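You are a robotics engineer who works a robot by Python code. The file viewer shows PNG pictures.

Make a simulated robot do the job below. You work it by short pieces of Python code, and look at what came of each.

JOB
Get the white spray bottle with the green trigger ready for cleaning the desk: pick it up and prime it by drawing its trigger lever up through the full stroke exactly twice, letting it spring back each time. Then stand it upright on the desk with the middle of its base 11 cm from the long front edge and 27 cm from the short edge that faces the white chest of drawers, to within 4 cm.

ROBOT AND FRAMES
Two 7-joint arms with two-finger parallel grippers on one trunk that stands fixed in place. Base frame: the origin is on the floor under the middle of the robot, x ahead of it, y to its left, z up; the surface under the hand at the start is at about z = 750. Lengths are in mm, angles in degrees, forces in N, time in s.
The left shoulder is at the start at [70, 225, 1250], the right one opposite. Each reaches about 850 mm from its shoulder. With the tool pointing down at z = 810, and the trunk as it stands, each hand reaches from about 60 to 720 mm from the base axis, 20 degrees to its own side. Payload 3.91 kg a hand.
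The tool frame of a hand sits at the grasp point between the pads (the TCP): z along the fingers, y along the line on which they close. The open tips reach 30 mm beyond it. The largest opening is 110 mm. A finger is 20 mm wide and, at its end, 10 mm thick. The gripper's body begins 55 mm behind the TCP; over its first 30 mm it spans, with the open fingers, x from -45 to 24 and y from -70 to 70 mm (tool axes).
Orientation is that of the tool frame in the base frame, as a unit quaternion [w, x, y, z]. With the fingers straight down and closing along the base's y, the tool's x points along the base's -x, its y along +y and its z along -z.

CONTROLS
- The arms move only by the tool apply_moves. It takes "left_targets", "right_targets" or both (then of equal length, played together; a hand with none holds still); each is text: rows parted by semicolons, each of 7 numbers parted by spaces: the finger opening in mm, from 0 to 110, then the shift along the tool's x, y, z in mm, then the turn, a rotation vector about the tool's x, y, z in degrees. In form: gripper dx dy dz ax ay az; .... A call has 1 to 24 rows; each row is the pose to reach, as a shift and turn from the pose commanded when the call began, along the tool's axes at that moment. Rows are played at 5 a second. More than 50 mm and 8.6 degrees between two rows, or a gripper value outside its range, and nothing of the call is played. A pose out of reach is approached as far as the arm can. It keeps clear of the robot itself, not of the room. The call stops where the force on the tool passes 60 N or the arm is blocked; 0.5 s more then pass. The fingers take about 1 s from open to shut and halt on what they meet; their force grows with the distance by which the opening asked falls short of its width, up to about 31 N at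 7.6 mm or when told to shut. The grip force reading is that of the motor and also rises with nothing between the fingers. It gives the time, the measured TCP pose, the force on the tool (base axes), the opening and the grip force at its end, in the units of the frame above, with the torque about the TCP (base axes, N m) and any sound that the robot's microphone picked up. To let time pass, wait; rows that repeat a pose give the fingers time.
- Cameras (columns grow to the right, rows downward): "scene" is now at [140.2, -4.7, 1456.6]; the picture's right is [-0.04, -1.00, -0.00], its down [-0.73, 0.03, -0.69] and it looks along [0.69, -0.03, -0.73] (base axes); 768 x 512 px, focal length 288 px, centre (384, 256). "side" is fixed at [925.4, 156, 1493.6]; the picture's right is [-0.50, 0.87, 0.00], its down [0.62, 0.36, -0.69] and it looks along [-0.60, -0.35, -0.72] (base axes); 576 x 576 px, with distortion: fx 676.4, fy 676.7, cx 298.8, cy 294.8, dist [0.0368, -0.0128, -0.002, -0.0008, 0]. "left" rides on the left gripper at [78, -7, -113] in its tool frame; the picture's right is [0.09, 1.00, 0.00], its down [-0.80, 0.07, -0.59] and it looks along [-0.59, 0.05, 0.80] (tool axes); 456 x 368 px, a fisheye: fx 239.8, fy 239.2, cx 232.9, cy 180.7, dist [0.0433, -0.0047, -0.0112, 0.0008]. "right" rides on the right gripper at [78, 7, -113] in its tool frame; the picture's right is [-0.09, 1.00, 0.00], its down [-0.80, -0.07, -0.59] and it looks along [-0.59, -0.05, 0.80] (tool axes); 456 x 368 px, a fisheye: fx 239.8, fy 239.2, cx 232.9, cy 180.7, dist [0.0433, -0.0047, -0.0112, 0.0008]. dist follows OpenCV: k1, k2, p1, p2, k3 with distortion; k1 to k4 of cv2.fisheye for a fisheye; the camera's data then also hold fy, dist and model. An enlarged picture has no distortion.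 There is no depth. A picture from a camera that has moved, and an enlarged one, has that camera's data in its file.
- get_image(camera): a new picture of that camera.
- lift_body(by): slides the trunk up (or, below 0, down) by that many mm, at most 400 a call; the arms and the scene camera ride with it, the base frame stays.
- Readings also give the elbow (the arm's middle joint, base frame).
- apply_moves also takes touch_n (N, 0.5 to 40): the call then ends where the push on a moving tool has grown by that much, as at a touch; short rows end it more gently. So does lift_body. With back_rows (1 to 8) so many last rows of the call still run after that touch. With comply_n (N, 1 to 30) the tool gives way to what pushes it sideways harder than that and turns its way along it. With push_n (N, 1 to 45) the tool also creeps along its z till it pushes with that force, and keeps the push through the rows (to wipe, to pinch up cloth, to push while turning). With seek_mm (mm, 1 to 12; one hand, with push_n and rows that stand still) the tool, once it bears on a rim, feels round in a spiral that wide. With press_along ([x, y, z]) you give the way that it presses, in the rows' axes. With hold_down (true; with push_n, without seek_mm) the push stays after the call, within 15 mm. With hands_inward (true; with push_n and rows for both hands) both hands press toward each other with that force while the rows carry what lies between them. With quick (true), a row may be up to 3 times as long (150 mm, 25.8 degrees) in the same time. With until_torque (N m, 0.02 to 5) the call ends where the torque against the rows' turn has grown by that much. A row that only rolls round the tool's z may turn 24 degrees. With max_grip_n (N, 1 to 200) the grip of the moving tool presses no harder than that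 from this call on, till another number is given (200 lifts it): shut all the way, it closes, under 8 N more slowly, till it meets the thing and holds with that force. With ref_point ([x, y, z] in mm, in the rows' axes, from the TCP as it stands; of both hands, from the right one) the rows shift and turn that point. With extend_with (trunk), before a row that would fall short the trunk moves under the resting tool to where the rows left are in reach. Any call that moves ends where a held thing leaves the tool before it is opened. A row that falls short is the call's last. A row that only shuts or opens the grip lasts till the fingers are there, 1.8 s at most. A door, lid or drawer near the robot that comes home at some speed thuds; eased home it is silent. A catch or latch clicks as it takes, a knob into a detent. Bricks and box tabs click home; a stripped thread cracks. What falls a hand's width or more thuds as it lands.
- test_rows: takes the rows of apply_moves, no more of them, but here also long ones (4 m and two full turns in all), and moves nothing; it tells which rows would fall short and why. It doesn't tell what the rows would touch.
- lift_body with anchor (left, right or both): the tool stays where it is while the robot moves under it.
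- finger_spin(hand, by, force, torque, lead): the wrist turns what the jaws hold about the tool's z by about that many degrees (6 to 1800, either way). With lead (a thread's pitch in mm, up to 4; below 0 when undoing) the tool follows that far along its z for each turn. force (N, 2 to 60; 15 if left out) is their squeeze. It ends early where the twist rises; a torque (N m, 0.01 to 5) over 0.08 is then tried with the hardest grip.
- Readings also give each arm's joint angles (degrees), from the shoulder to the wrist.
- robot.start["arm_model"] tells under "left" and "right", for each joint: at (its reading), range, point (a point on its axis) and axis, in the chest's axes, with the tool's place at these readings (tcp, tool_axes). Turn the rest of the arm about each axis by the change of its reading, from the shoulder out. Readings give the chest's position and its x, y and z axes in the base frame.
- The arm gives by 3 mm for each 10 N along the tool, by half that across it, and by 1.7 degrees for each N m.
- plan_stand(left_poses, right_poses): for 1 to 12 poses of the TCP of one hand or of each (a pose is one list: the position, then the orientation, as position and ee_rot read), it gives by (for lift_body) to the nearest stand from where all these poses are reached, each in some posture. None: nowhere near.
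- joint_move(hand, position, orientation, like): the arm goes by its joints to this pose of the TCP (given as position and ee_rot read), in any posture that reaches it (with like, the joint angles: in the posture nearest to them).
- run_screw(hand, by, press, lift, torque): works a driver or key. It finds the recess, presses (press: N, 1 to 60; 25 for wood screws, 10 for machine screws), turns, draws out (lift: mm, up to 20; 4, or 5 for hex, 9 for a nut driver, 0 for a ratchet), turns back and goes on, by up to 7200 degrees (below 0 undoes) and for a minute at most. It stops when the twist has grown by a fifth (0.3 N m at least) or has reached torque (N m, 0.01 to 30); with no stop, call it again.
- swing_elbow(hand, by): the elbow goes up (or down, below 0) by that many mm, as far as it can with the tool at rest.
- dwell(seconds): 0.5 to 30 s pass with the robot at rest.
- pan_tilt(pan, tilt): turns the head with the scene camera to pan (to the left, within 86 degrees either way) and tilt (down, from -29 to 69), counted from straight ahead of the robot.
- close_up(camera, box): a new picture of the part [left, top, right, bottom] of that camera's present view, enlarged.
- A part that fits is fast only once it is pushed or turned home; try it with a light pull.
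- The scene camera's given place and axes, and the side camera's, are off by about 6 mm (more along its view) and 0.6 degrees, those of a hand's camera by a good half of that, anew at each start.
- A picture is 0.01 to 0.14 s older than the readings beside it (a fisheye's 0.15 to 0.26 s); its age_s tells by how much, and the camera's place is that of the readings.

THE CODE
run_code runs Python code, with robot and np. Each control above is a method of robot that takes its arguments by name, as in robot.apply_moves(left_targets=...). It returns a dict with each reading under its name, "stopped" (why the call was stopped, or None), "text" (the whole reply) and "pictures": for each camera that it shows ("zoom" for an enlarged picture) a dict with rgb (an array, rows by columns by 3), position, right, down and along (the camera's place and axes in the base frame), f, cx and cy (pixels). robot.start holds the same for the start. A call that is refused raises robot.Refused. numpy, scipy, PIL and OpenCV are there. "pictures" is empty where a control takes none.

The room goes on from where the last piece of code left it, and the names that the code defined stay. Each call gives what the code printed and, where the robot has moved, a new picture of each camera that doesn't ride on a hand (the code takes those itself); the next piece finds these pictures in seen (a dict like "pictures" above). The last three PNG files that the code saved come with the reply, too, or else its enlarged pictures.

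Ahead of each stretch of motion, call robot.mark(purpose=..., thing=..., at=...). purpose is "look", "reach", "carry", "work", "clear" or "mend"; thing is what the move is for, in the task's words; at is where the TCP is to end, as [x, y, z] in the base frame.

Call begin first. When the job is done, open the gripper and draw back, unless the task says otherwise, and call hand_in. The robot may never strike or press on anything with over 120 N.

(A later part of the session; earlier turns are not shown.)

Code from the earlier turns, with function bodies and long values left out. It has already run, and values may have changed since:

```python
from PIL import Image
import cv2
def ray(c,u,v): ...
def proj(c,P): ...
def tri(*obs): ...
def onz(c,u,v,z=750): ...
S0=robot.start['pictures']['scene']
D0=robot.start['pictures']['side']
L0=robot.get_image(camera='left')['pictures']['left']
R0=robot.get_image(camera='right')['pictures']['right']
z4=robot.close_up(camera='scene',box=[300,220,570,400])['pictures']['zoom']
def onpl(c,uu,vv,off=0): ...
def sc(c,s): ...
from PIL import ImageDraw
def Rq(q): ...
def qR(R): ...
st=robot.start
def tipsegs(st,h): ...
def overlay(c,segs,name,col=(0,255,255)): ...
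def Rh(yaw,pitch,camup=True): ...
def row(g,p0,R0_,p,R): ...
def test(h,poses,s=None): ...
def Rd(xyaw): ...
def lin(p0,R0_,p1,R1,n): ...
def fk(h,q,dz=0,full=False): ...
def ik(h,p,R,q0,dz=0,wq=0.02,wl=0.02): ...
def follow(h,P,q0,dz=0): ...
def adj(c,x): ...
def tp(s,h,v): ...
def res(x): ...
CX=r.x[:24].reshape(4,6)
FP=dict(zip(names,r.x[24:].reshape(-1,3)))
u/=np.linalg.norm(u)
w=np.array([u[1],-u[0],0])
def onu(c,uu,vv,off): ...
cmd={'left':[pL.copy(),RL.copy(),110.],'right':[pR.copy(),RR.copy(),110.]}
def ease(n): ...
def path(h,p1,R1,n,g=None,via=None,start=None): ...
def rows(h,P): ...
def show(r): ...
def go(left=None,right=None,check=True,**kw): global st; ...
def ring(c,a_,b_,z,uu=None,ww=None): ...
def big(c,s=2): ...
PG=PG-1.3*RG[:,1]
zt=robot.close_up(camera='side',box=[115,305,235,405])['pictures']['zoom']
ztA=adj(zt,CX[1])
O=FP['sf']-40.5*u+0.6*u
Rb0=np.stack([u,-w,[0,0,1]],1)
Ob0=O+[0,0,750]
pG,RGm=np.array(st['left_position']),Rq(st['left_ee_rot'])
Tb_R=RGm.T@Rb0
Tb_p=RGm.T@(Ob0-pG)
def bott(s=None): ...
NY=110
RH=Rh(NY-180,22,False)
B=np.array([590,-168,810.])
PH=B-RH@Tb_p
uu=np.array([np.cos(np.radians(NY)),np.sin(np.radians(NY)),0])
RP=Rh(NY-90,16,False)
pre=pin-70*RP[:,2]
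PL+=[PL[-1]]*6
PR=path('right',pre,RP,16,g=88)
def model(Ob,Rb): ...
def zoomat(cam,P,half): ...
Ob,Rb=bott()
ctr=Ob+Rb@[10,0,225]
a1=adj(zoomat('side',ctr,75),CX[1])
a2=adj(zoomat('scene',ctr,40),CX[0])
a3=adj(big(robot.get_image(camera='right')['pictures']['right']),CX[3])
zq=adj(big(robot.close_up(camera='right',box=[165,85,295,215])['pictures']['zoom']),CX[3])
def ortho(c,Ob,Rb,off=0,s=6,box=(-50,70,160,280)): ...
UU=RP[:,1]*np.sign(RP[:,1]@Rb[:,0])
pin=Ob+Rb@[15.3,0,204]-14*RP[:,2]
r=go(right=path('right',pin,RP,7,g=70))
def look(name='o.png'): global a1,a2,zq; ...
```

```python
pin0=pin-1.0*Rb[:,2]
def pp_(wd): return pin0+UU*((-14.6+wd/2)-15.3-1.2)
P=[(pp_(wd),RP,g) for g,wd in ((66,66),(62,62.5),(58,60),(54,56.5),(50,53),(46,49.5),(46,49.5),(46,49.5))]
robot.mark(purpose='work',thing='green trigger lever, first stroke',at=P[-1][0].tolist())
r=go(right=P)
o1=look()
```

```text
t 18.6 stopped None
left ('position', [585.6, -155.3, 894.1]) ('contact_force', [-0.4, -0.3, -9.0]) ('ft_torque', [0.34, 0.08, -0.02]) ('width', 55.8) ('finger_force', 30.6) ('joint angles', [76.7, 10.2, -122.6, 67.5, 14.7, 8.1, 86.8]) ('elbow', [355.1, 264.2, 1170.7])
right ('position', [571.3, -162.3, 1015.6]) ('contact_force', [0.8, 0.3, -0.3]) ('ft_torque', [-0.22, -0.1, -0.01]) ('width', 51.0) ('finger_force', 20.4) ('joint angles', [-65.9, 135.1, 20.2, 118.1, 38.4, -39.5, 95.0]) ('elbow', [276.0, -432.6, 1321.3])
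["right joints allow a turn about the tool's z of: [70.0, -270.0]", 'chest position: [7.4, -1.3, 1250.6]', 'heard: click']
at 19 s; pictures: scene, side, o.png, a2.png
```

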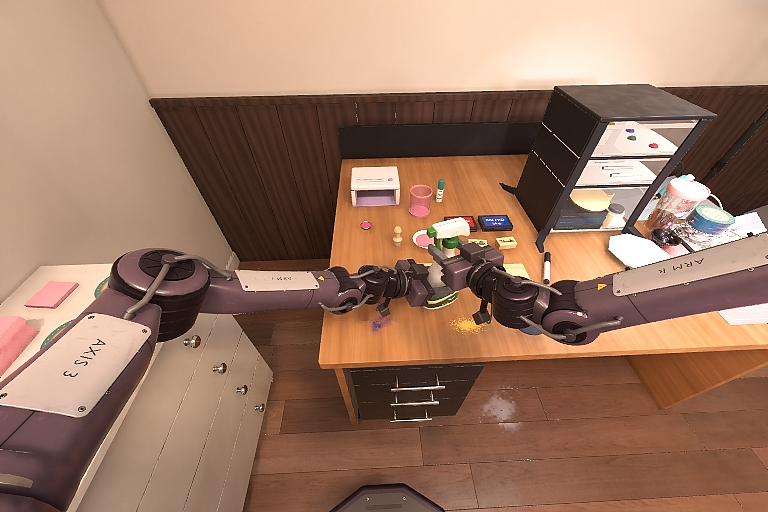

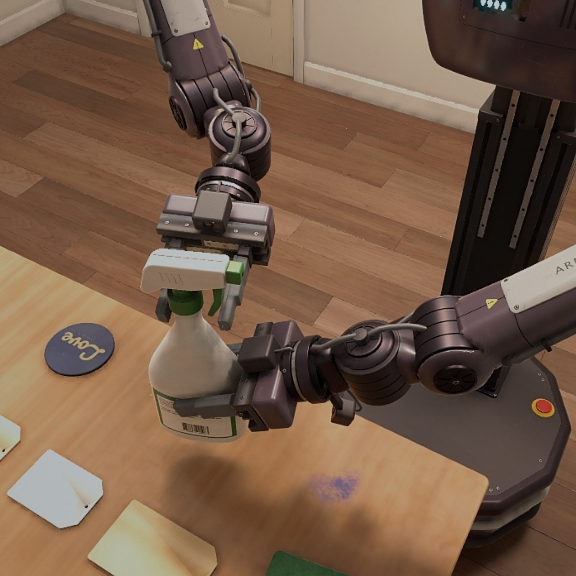

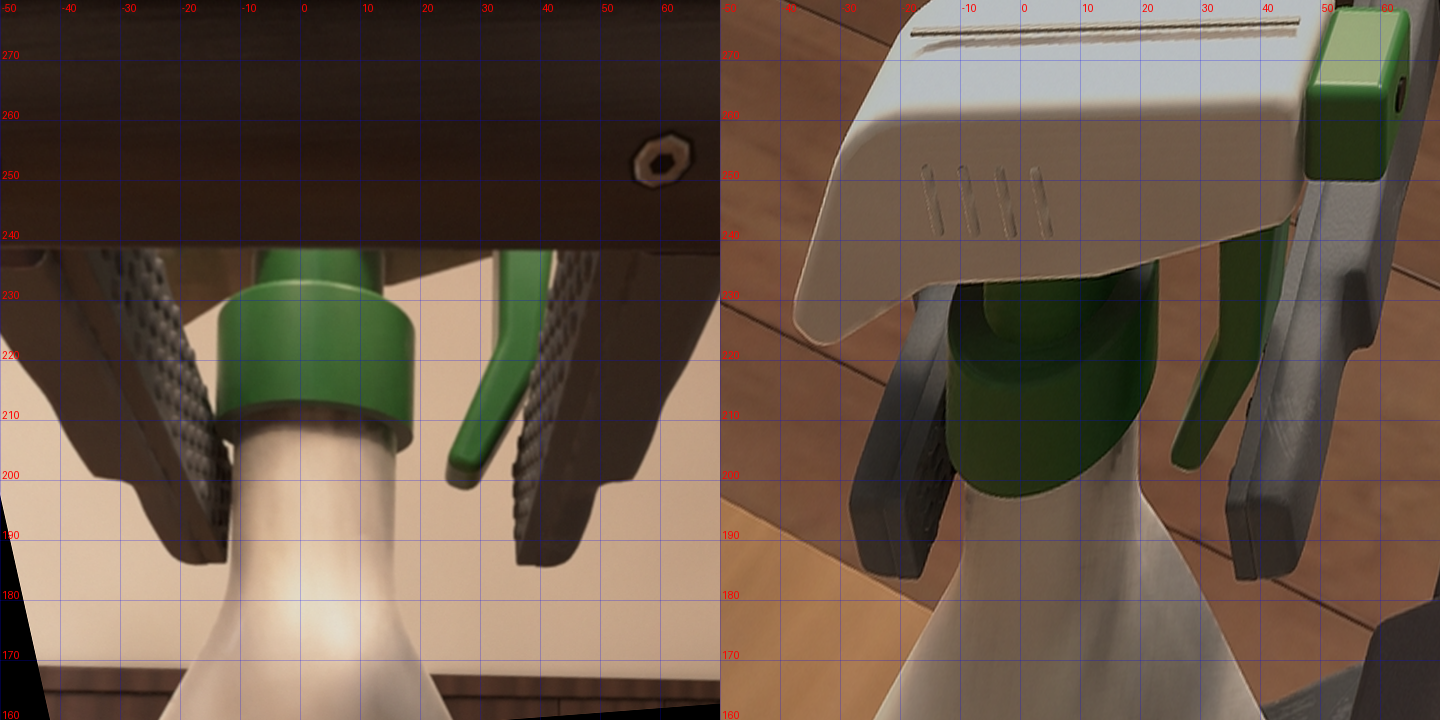

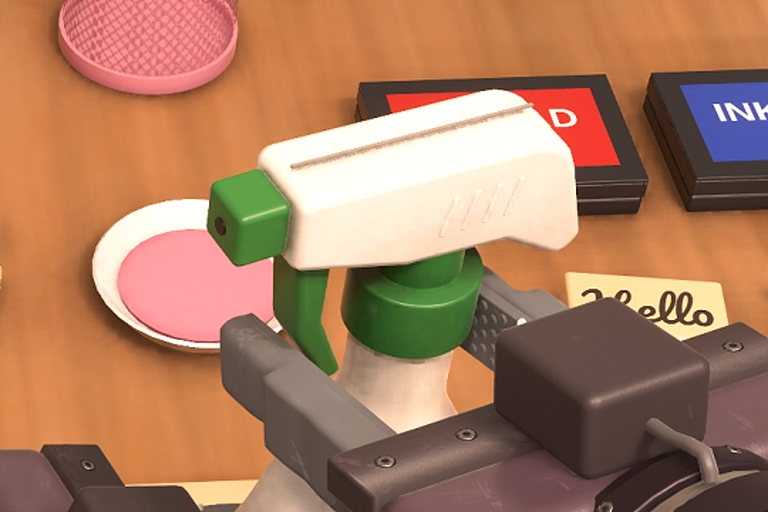

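```python
P=[(pp_(wd),RP,g) for g,wd in ((42,48),(38,47),(38,47),(38,47))]
robot.mark(purpose='work',thing='green trigger lever, first stroke',at=P[-1][0].tolist())
r=go(right=P)
o2=look()
```

```text
t 19.6 stopped None
left ('position', [585.3, -155.0, 895.3]) ('contact_force', [-0.1, -0.5, -7.4]) ('ft_torque', [0.27, 0.06, 0.02]) ('width', 55.8) ('finger_force', 30.7) ('joint angles', [76.7, 10.3, -122.6, 67.5, 14.8, 8.2, 86.8]) ('elbow', [360.4, 260.5, 1170.5])
right ('position', [572.7, -162.3, 1015.8]) ('contact_force', [0.0, -1.0, -0.1]) ('ft_torque', [-0.18, -0.09, 0.03]) ('width', 49.8) ('finger_force', 29.0) ('joint angles', [-65.6, 135.0, 20.2, 118.0, 38.1, -39.4, 95.0]) ('elbow', [273.7, -433.5, 1320.9])
["right joints allow a turn about the tool's z of: [70.0, -270.0]", 'chest position: [7.4, -1.3, 1250.6]']
at 20 s; pictures: scene, side, o.png, a2.png
```

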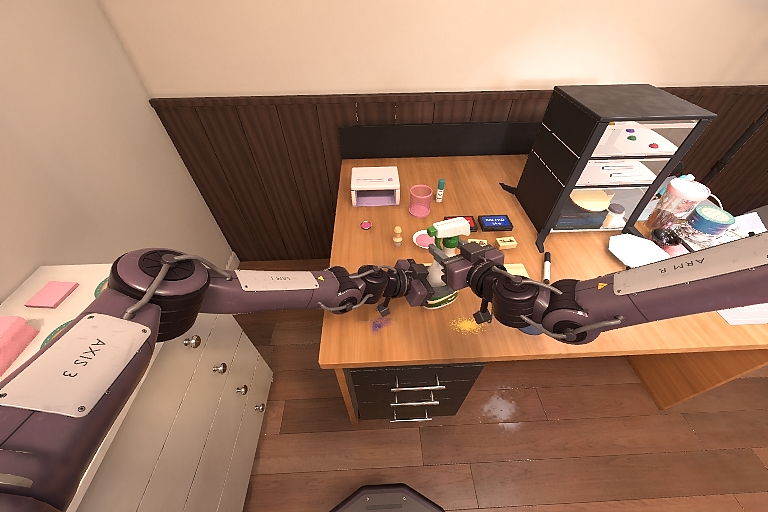

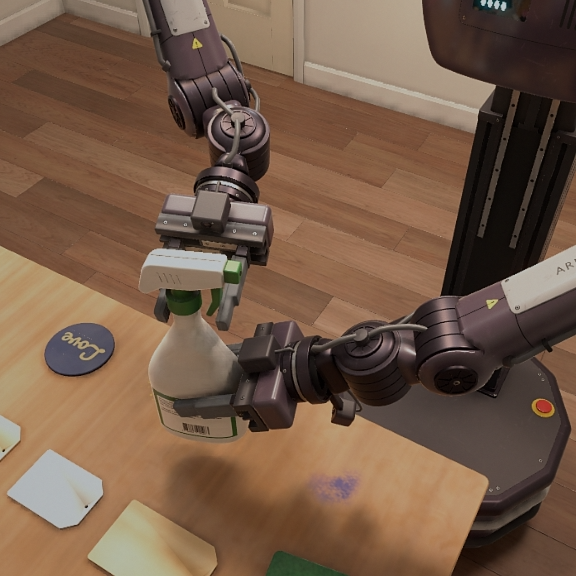

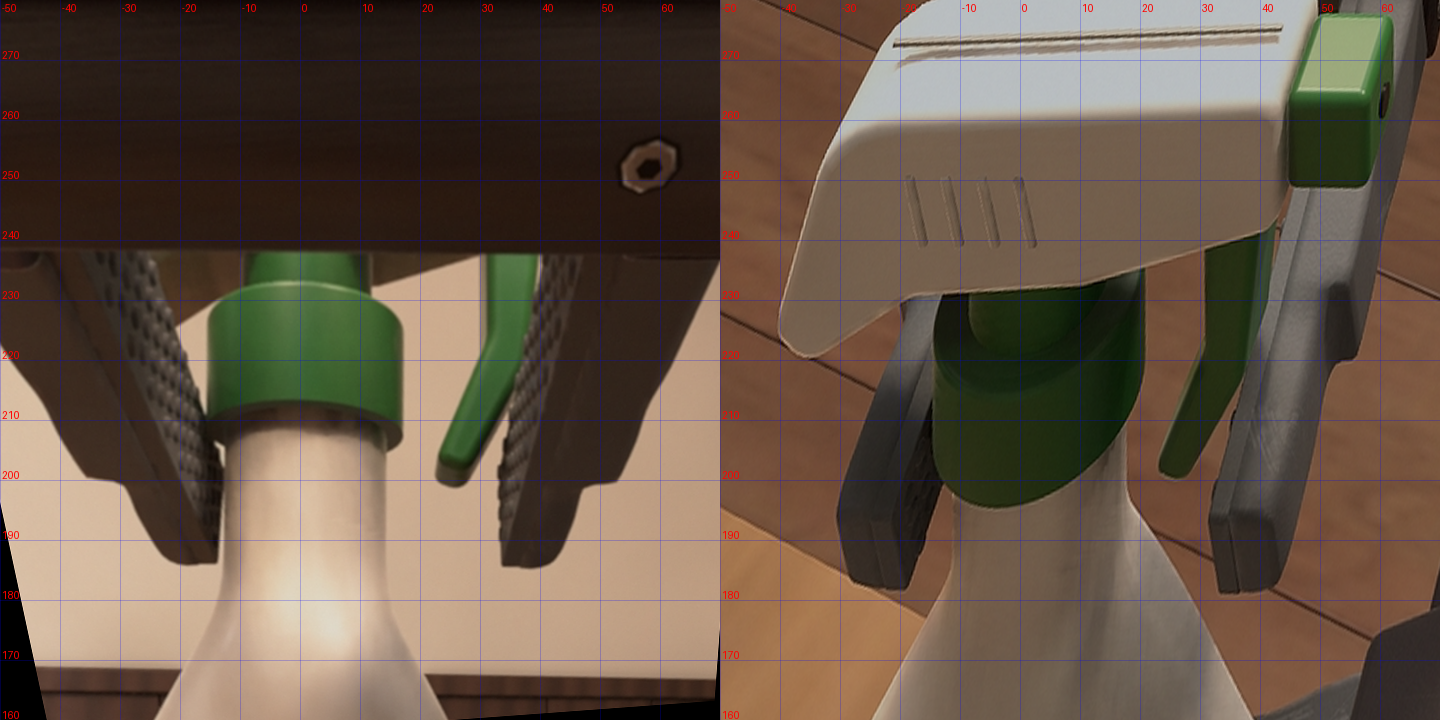

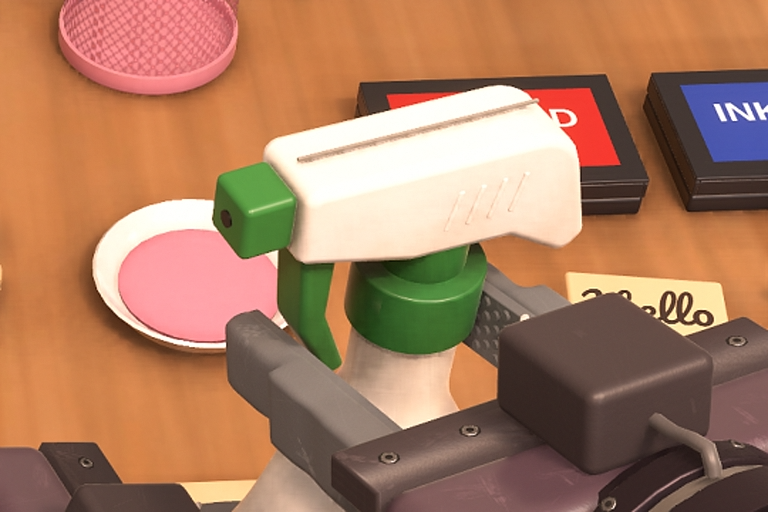

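```python
P=[(pp_(wd),RP,g) for g,wd in ((47,47),(52,49),(57,53),(62,58),(68,62),(68,64),(68,64))]
robot.mark(purpose='work',thing='green trigger lever, let it spring back',at=P[-1][0].tolist())
r=go(right=P)
o3=look()
```

```text
t 21.2 stopped None
left ('position', [584.3, -153.5, 895.3]) ('contact_force', [-1.0, 0.6, -9.2]) ('ft_torque', [-0.04, -0.03, 0.02]) ('width', 55.8) ('finger_force', 30.7) ('joint angles', [76.3, 10.4, -122.5, 67.3, 15.4, 8.4, 86.5]) ('elbow', [359.6, 264.0, 1166.5])
right ('position', [569.3, -155.8, 1017.2]) ('contact_force', [0.8, -0.7, -0.3]) ('ft_torque', [-0.04, -0.04, -0.03]) ('width', 68.1) ('finger_force', 0.9) ('joint angles', [-65.8, 135.4, 20.9, 118.8, 37.4, -40.2, 95.3]) ('elbow', [277.4, -427.5, 1321.4])
["right joints allow a turn about the tool's z of: [70.0, -270.0]", 'chest position: [7.4, -1.3, 1250.6]']
at 21 s; pictures: scene, side, o.png, a2.png
```

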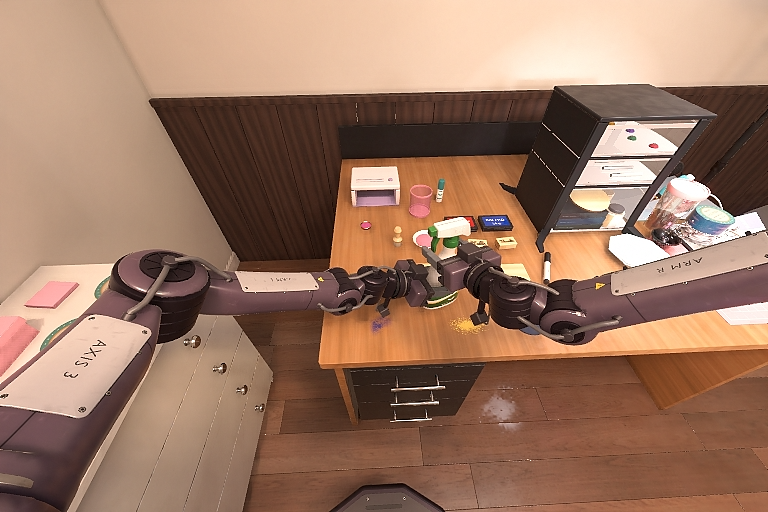

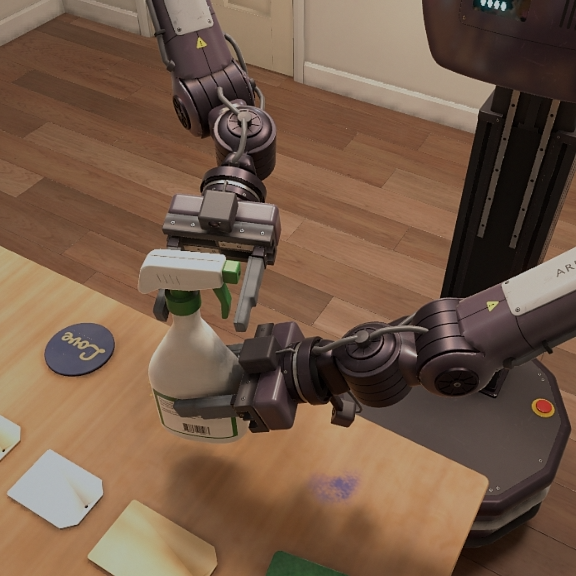

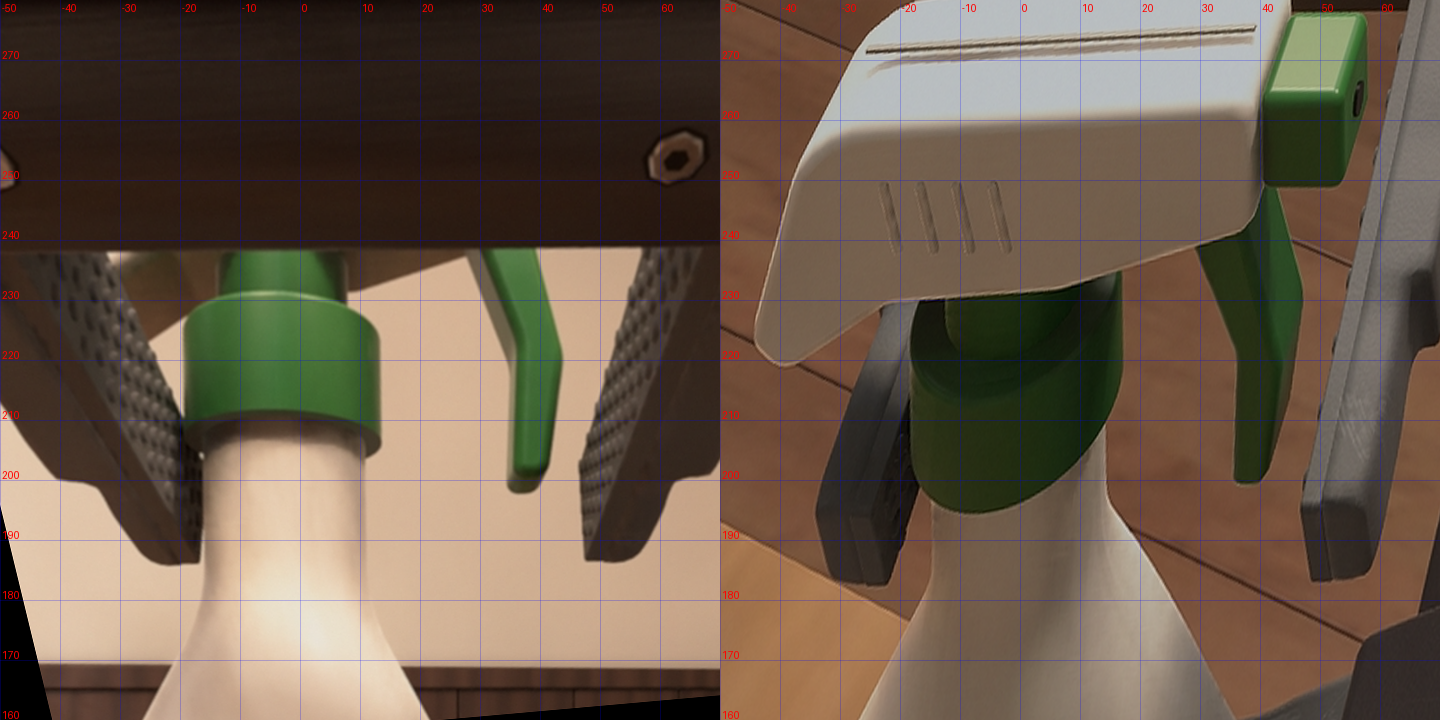

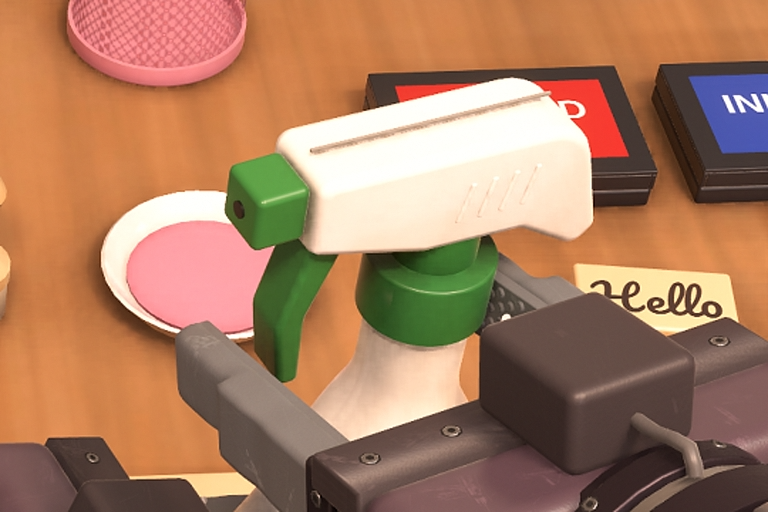

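```python
P=[(pp_(wd),RP,g) for g,wd in ((63,61.5),(59,59),(55,56),(51,53),(47,50),(43,48),(39,47.5),(39,47.5),(39,47.5))]
robot.mark(purpose='work',thing='green trigger lever, second stroke',at=P[-1][0].tolist())
r=go(right=P)
o4=look()
```

```text
t 23.2 stopped None
left ('position', [584.5, -153.6, 895.8]) ('contact_force', [0.8, 1.2, -7.0]) ('ft_torque', [0.27, 0.22, 0.03]) ('width', 55.8) ('finger_force', 30.5) ('joint angles', [76.7, 10.3, -122.5, 67.4, 14.7, 8.3, 87.0]) ('elbow', [360.3, 263.0, 1170.9])
right ('position', [572.0, -162.0, 1015.3]) ('contact_force', [0.1, -0.5, 0.9]) ('ft_torque', [-0.24, -0.13, -0.05]) ('width', 49.7) ('finger_force', 29.1) ('joint angles', [-65.7, 134.9, 20.5, 118.1, 37.4, -39.5, 95.1]) ('elbow', [274.3, -435.0, 1324.8])
["right joints allow a turn about the tool's z of: [70.0, -270.0]", 'chest position: [7.4, -1.3, 1250.6]', 'heard: click']
at 23 s; pictures: scene, side, o.png, a2.png
```

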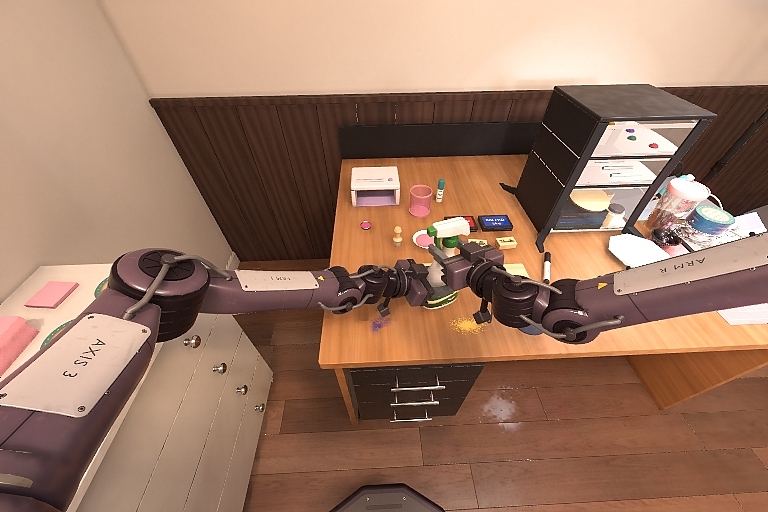

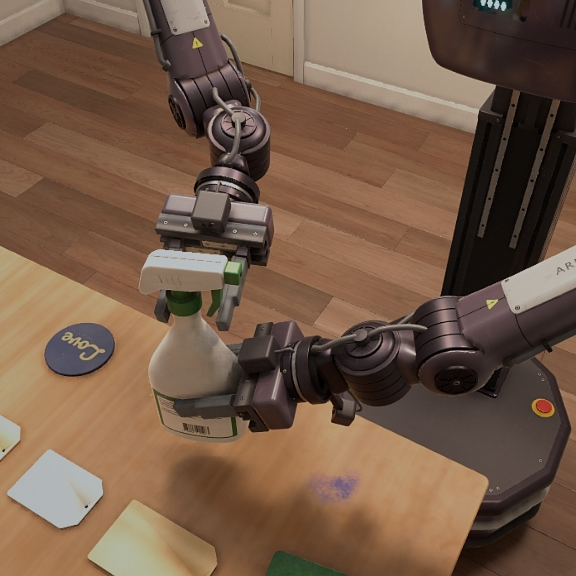

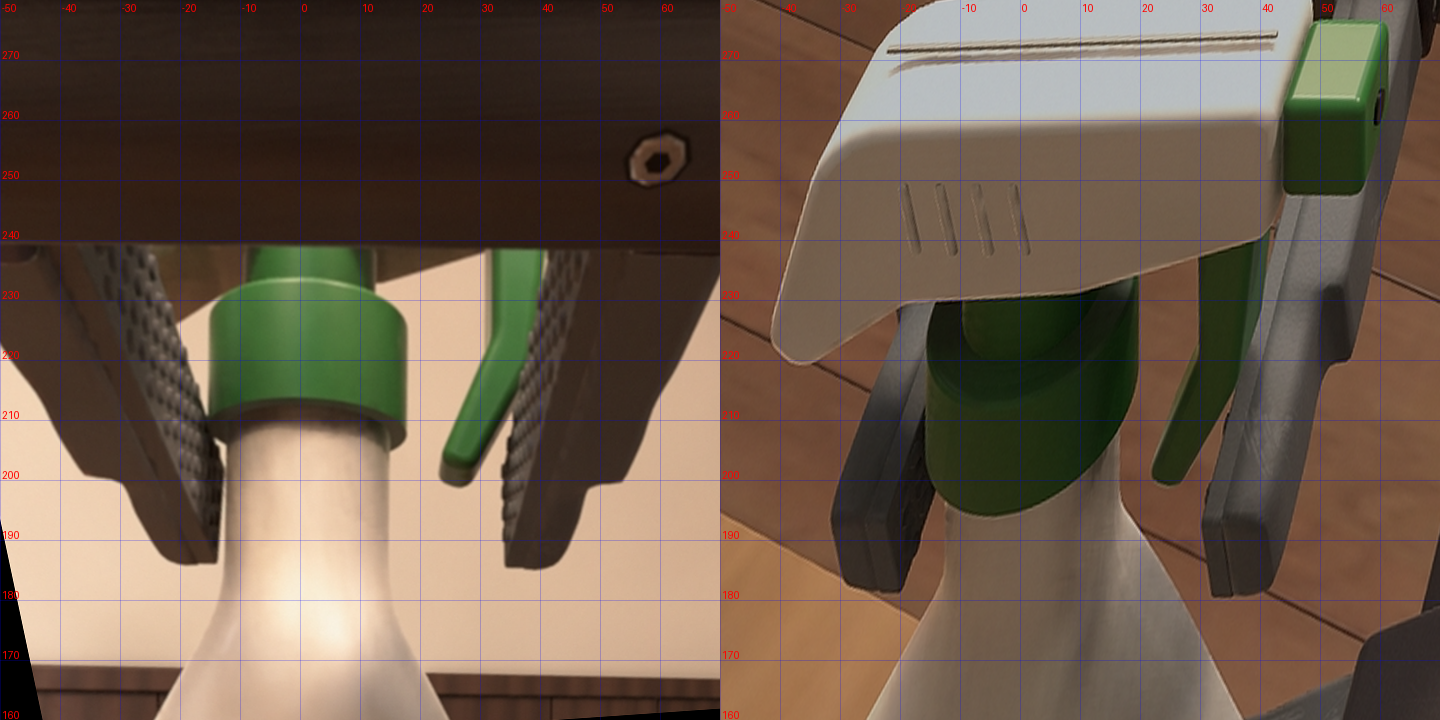

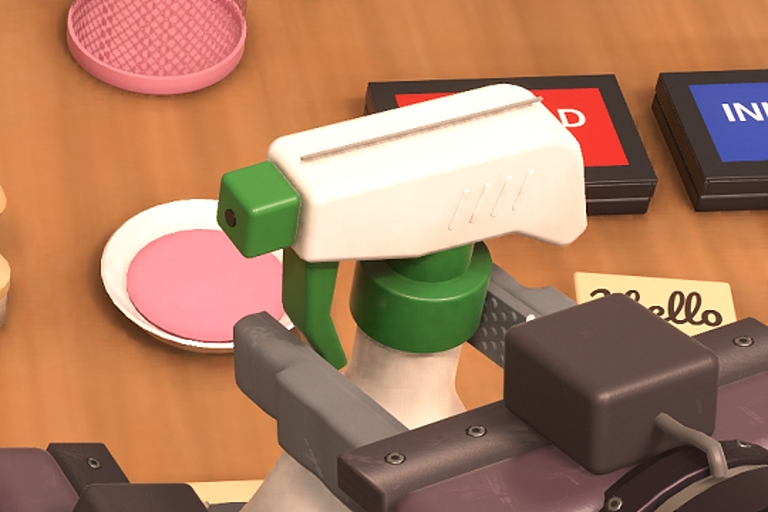

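```python
P=[(pp_(wd),RP,g) for g,wd in ((47,47.5),(52,48),(57,51),(63,56),(70,60),(77,62),(82,62))]
robot.mark(purpose='work',thing='green trigger lever, let it spring back',at=P[-1][0].tolist())
r=go(right=P)
if r and not r['stopped'] and r['right_width']>76:
    p0=cmd['right'][0];pe=p0-125*RP[:,2]-55*UU
    robot.mark(purpose='clear',thing='green trigger lever',at=pe.tolist())
    r=go(right=path('right',pe,RP,8,via=p0-105*RP[:,2]))
Ob,Rb=bott();ctr=Ob+Rb@[0,0,140]
def full(Ob,Rb): return model(Ob,Rb)[-3:]+ring(Ob,52,28.5,5,Rb[:,0],Rb[:,1])
a1=adj(zoomat('side',ctr,115),CX[1]);a2=adj(zoomat('scene',ctr,55),CX[0]);a3=adj(big(robot.get_image(camera='left')['pictures']['left']),CX[2])
for c,nm in((a1,'a1'),(a2,'a2'),(a3,'a3')):overlay(c,full(Ob,Rb),nm+'.png')
print(Ob,np.round(Rb,3).tolist())
SA,DA,LA,RA,z4A=adj(S0,CX[0]),adj(D0,CX[1]),adj(L0,CX[2]),adj(R0,CX[3]),adj(z4,CX[0])
print('front',onz(z4A,70,408),onz(z4A,760,379),onz(DA,0,247),onz(DA,480,474),onz(LA,230,51),onz(RA,300,44))
print('left',onz(z4A,55,395),onz(z4A,85,135),onz(DA,453,575),onz(LA,246,110),onz(LA,233,220))
```

```text
t 25.0 stopped None
left ('position', [584.4, -153.9, 895.5]) ('contact_force', [-0.7, -0.4, -8.3]) ('ft_torque', [0.08, 0.03, -0.01]) ('width', 55.8) ('finger_force', 30.5) ('joint angles', [76.5, 10.3, -122.5, 67.3, 15.1, 8.3, 86.7]) ('elbow', [356.3, 263.6, 1168.0])
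right ('position', [568.6, -155.6, 1016.6]) ('contact_force', [0.2, -0.2, -1.0]) ('ft_torque', [-0.01, -0.03, -0.01]) ('width', 81.6) ('finger_force', 0.1) ('joint angles', [-66.6, 135.5, 21.2, 118.5, 38.4, -40.6, 94.6]) ('elbow', [277.4, -429.1, 1319.6])
["right joints allow a turn about the tool's z of: [70.0, -270.0]", 'chest position: [7.4, -1.2, 1250.6]']
t 27.1 stopped None
left ('position', [584.3, -153.8, 895.4]) ('contact_force', [0.0, 0.0, -7.3]) ('ft_torque', [0.07, 0.06, 0.0]) ('width', 55.8) ('finger_force', 30.2) ('joint angles', [76.4, 10.3, -122.5, 67.1, 15.1, 8.5, 86.7]) ('elbow', [356.3, 263.6, 1168.0])
right ('position', [475.8, -248.7, 1051.4]) ('contact_force', [-0.4, 0.0, -0.7]) ('ft_torque', [0.01, -0.01, 0.01]) ('width', 81.6) ('finger_force', 0.0) ('joint angles', [-31.3, 118.5, -20.9, 135.9, 46.7, -23.4, 80.0]) ('elbow', [154.7, -490.4, 1360.2])
["right joints allow a turn about the tool's z of: [90.0, -260.0]", 'chest position: [6.6, -3.4, 1249.2]']
[ 589.  -166.1  811.1] [[-0.344, -0.939, -0.003], [0.939, -0.344, 0.005], [-0.006, -0.001, 1.0]]
front [448.4 132.1 750. ] [ 450.8 -483.2  750. ] [ 450.7 -683.1  750. ] [450.  134.8 750. ] [447.3 105.8 750. ] [ 452.6 -255.4  750. ]
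left [460.7 146.6 750. ] [766.9 148.1 750. ] [581.3 150.8 750. ] [567.8 149.3 750. ] [896.2 149.6 750. ]
at 27 s; pictures: scene, side, a1.png, a2.png, a3.png
```

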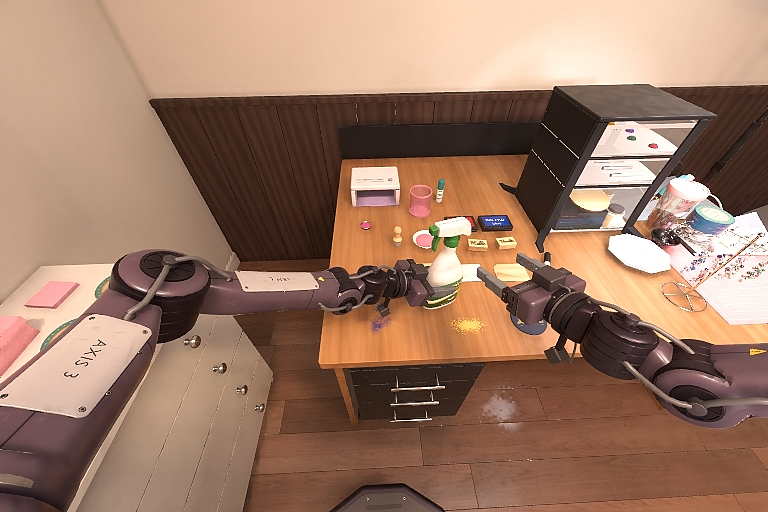

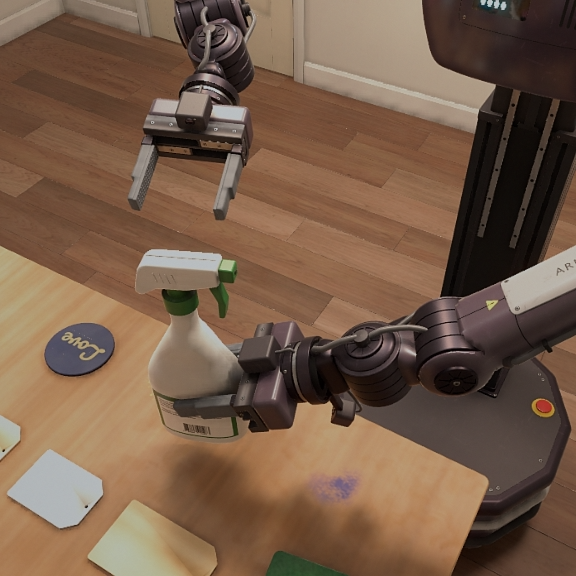

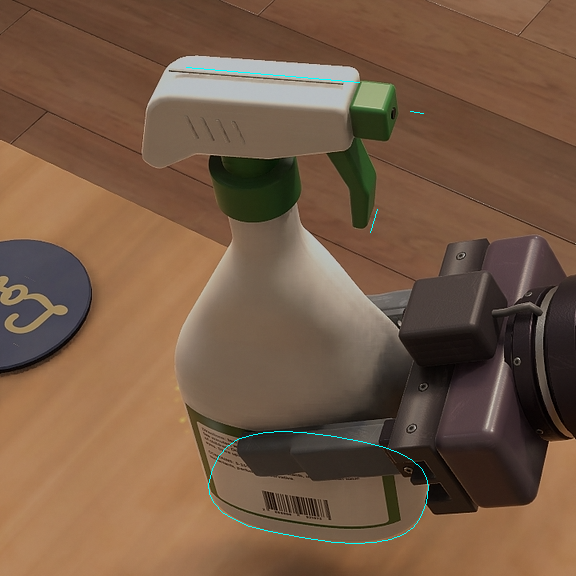

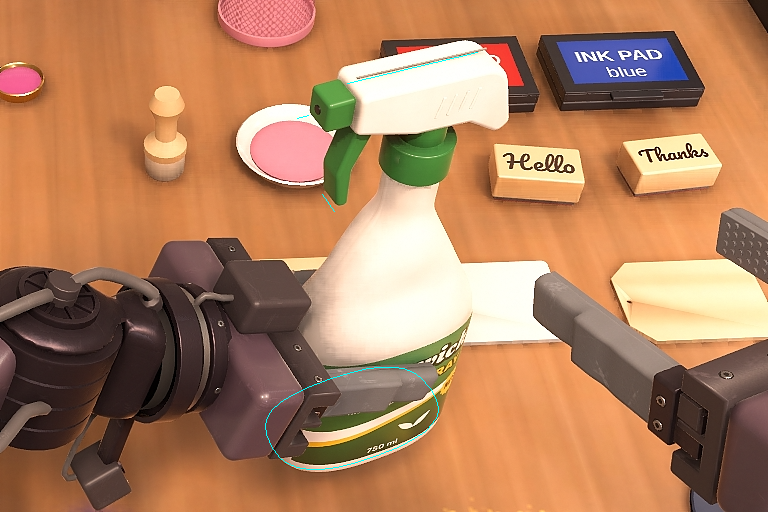

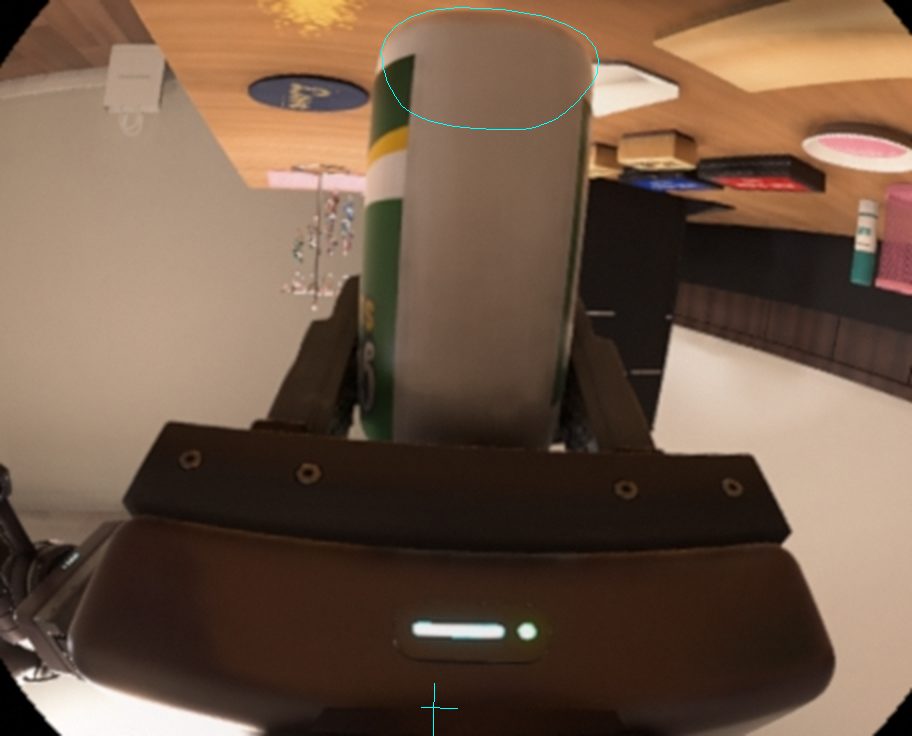

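```python
RS=Rh(NY-180,20.4,False);PS=np.array([560,-121,750.])-RH@Tb_p
robot.mark(purpose='carry',thing='white spray bottle',at=PS.tolist())
r=go(left=path('left',PS+[0,0,8],RS,7,via=PS+[0,0,58]))
if r and not r['stopped']:
    r=go(left=[(PS+[0,0,z],RS,0) for z in (5,2,0,-2,-4,-6)],touch_n=7)
Ob,Rb=bott();print(Ob)
a1=adj(zoomat('side',Ob+[0,0,140],115),CX[1]);a2=adj(zoomat('scene',Ob+[0,0,140],60),CX[0]);a3=adj(big(robot.get_image(camera='left')['pictures']['left']),CX[2])
Rv=np.stack([uu,np.cross([0,0,1],uu),[0,0,1]],1)
for c,nm in((a1,'a1'),(a2,'a2')):overlay(c,full(np.array([560,-121,750.]),Rv),nm+'.png')
Image.fromarray(a3['rgb']).save('a3.png')
```

```text
t 29.0 stopped None
left ('position', [553.6, -107.0, 844.4]) ('contact_force', [-0.2, 0.1, -7.4]) ('ft_torque', [0.1, 0.04, 0.02]) ('width', 55.8) ('finger_force', 30.3) ('joint angles', [69.7, 16.6, -124.0, 69.6, 21.6, 10.1, 79.8]) ('elbow', [342.0, 298.2, 1138.4])
right ('position', [475.9, -247.7, 1051.7]) ('contact_force', [-0.6, -0.3, -0.8]) ('ft_torque', [0.06, 0.01, 0.0]) ('width', 81.6) ('finger_force', 0.0) ('joint angles', [-31.1, 118.5, -21.0, 135.9, 46.7, -23.4, 80.1]) ('elbow', [154.7, -490.4, 1360.2])
["left joints allow a turn about the tool's z of: [270.0, -180.0]", 'chest position: [6.4, -3.1, 1249.3]']
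t 30.8 stopped stopped in row 6 (left hand): the force on the tool changed by as much as was asked; the commanded pose now lies on the row's line, as far along as the tool got
left ('position', [554.7, -106.7, 835.1]) ('contact_force', [-0.5, -1.6, -3.8]) ('ft_torque', [0.03, 0.01, -0.05]) ('width', 55.8) ('finger_force', 30.6) ('joint angles', [68.0, 15.9, -123.5, 67.4, 22.0, 11.2, 79.3]) ('elbow', [337.9, 290.9, 1130.7])
right ('position', [475.8, -247.7, 1051.5]) ('contact_force', [0.6, -0.1, 0.2]) ('ft_torque', [0.03, 0.02, -0.02]) ('width', 81.6) ('finger_force', 0.0) ('joint angles', [-31.2, 118.5, -20.8, 135.8, 46.5, -23.4, 80.2]) ('elbow', [154.7, -490.4, 1360.2])
["left joints allow a turn about the tool's z of: [270.0, -180.0]", 'chest position: [4.5, -2.9, 1248.7]', "stopped in row 6 (left hand): the force on the tool changed by as much as was asked; the commanded pose now lies on the row's line, as far along as the tool got"]
[ 560.3 -121.3  751.2]
at 31 s; pictures: scene, side, a1.png, a2.png, a3.png
```

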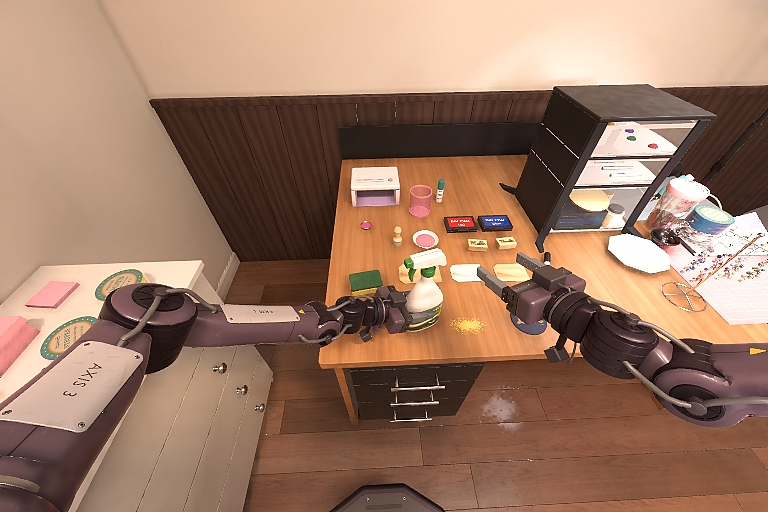

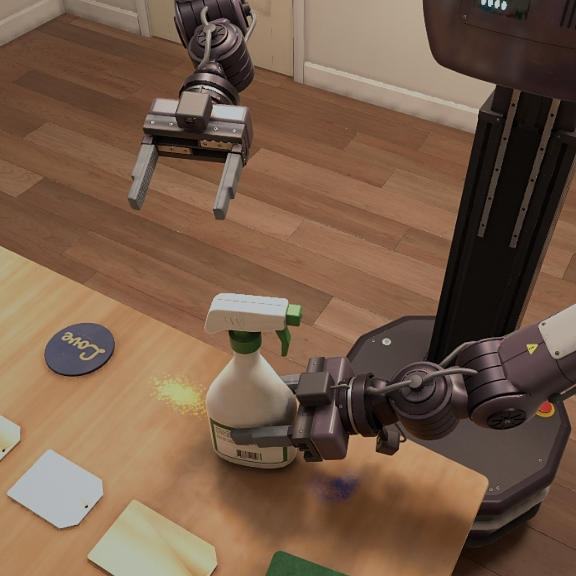

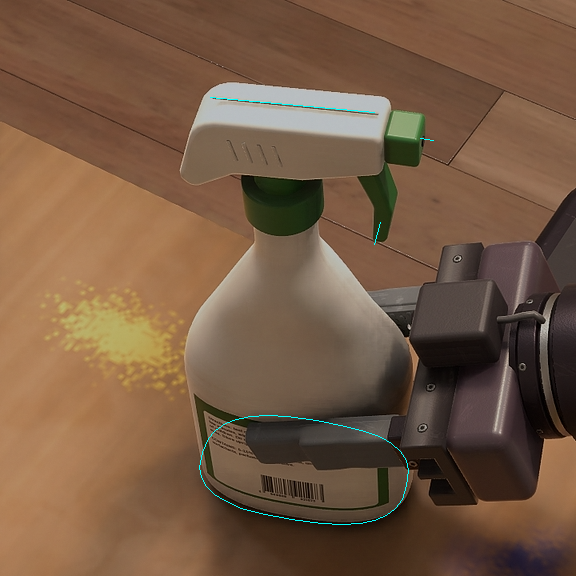

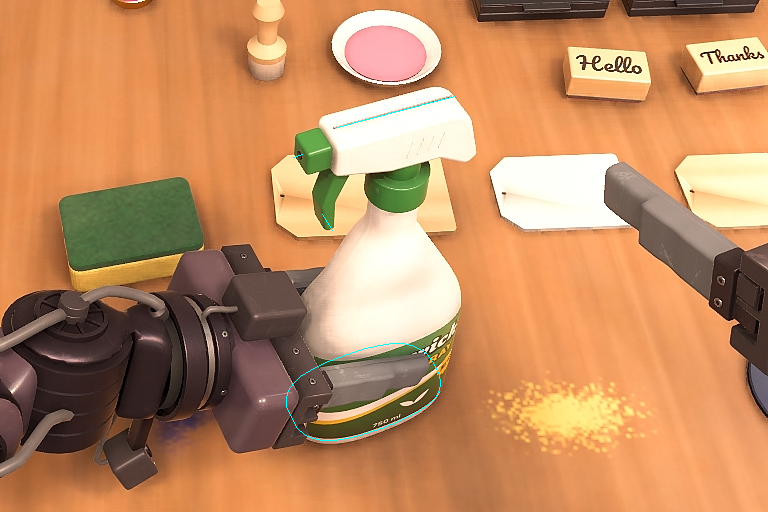

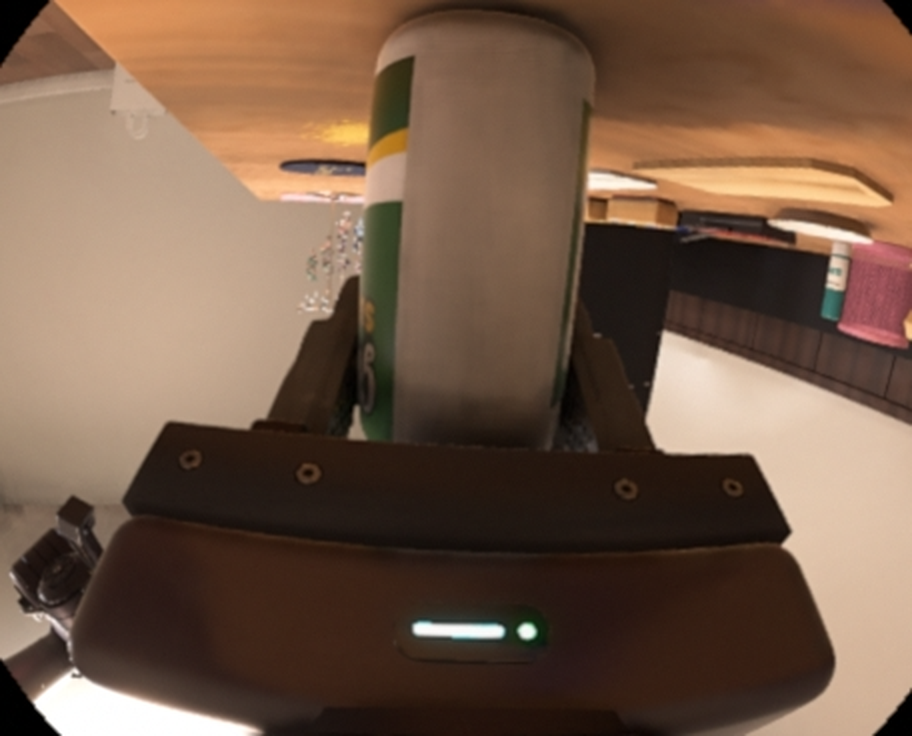

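```python
p0,Rc,_=cmd['left'];pe=p0-150*Rc[:,2]+[0,0,25]
robot.mark(purpose='clear',thing='white spray bottle',at=pe.tolist())
P=[(p0,Rc,g) for g in (56,66,85)]
P+=path('left',pe,Rc,9,g=100,via=p0-100*Rc[:,2],start=P[-1])
r=go(left=P)
G=np.array([560,-121,750.])
a1=adj(zoomat('side',G+[0,0,140],115),CX[1]);a2=adj(robot.close_up(camera='scene',box=[300,220,570,400])['pictures']['zoom'],CX[0])
E=[(np.array([450,149,750.]),np.array([450,-500,750.])),(np.array([450,149,750.]),np.array([900,149,750.]))]
for c,nm in((a1,'a1'),(a2,'a2')):overlay(c,full(G,Rv)+E,nm+'.png')
```

```text
t 35.5 stopped None
left ('position', [507.3, 24.8, 910.2]) ('contact_force', [-0.2, 0.4, -0.5]) ('ft_torque', [-0.01, 0.01, 0.02]) ('width', 99.2) ('finger_force', 0.1) ('joint angles', [78.6, 46.0, -123.6, 98.2, 15.6, 13.9, 69.6]) ('elbow', [285.2, 430.1, 1194.7])
right ('position', [474.6, -248.3, 1051.9]) ('contact_force', [0.2, -0.6, 0.0]) ('ft_torque', [-0.02, 0.01, -0.03]) ('width', 81.6) ('finger_force', 0.1) ('joint angles', [-31.2, 118.5, -20.8, 135.7, 46.5, -23.3, 80.3]) ('elbow', [154.7, -490.4, 1360.2])
["left joints allow a turn about the tool's z of: [250.0, -120.0]", 'chest position: [4.8, -0.6, 1249.1]']
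at 35 s; pictures: scene, side, a1.png, a2.png
```

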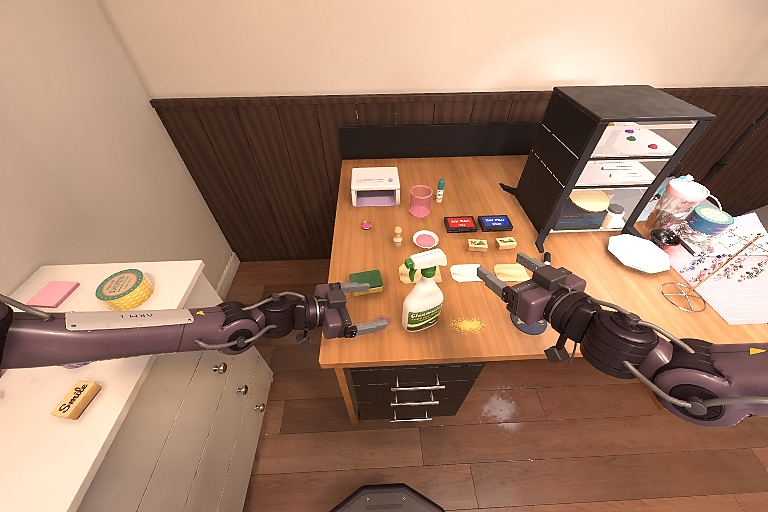

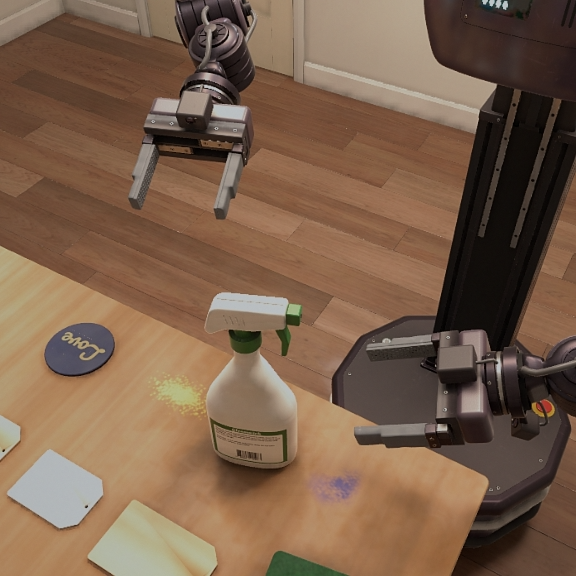

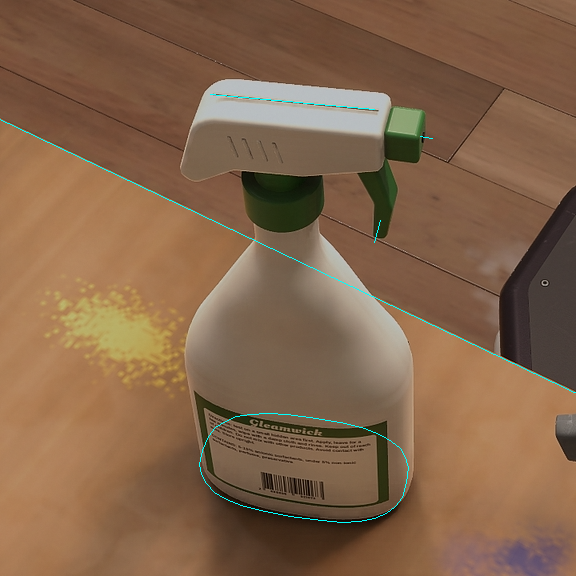

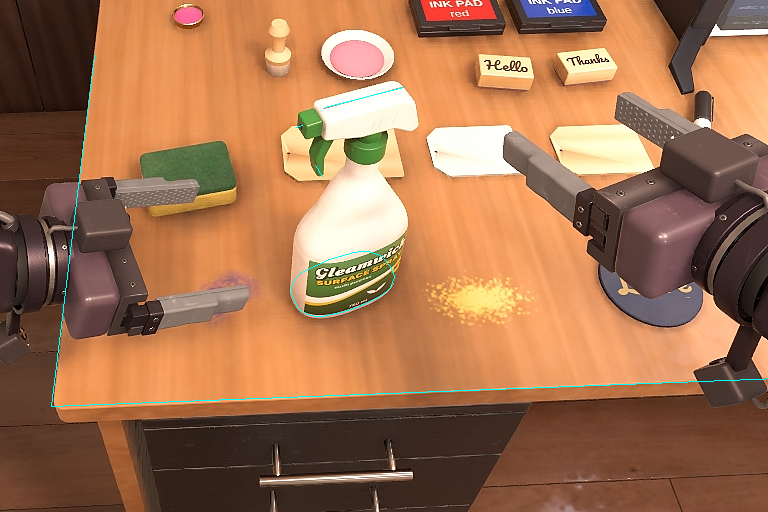

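Request:
hand_in()

```text
Handed in.
```

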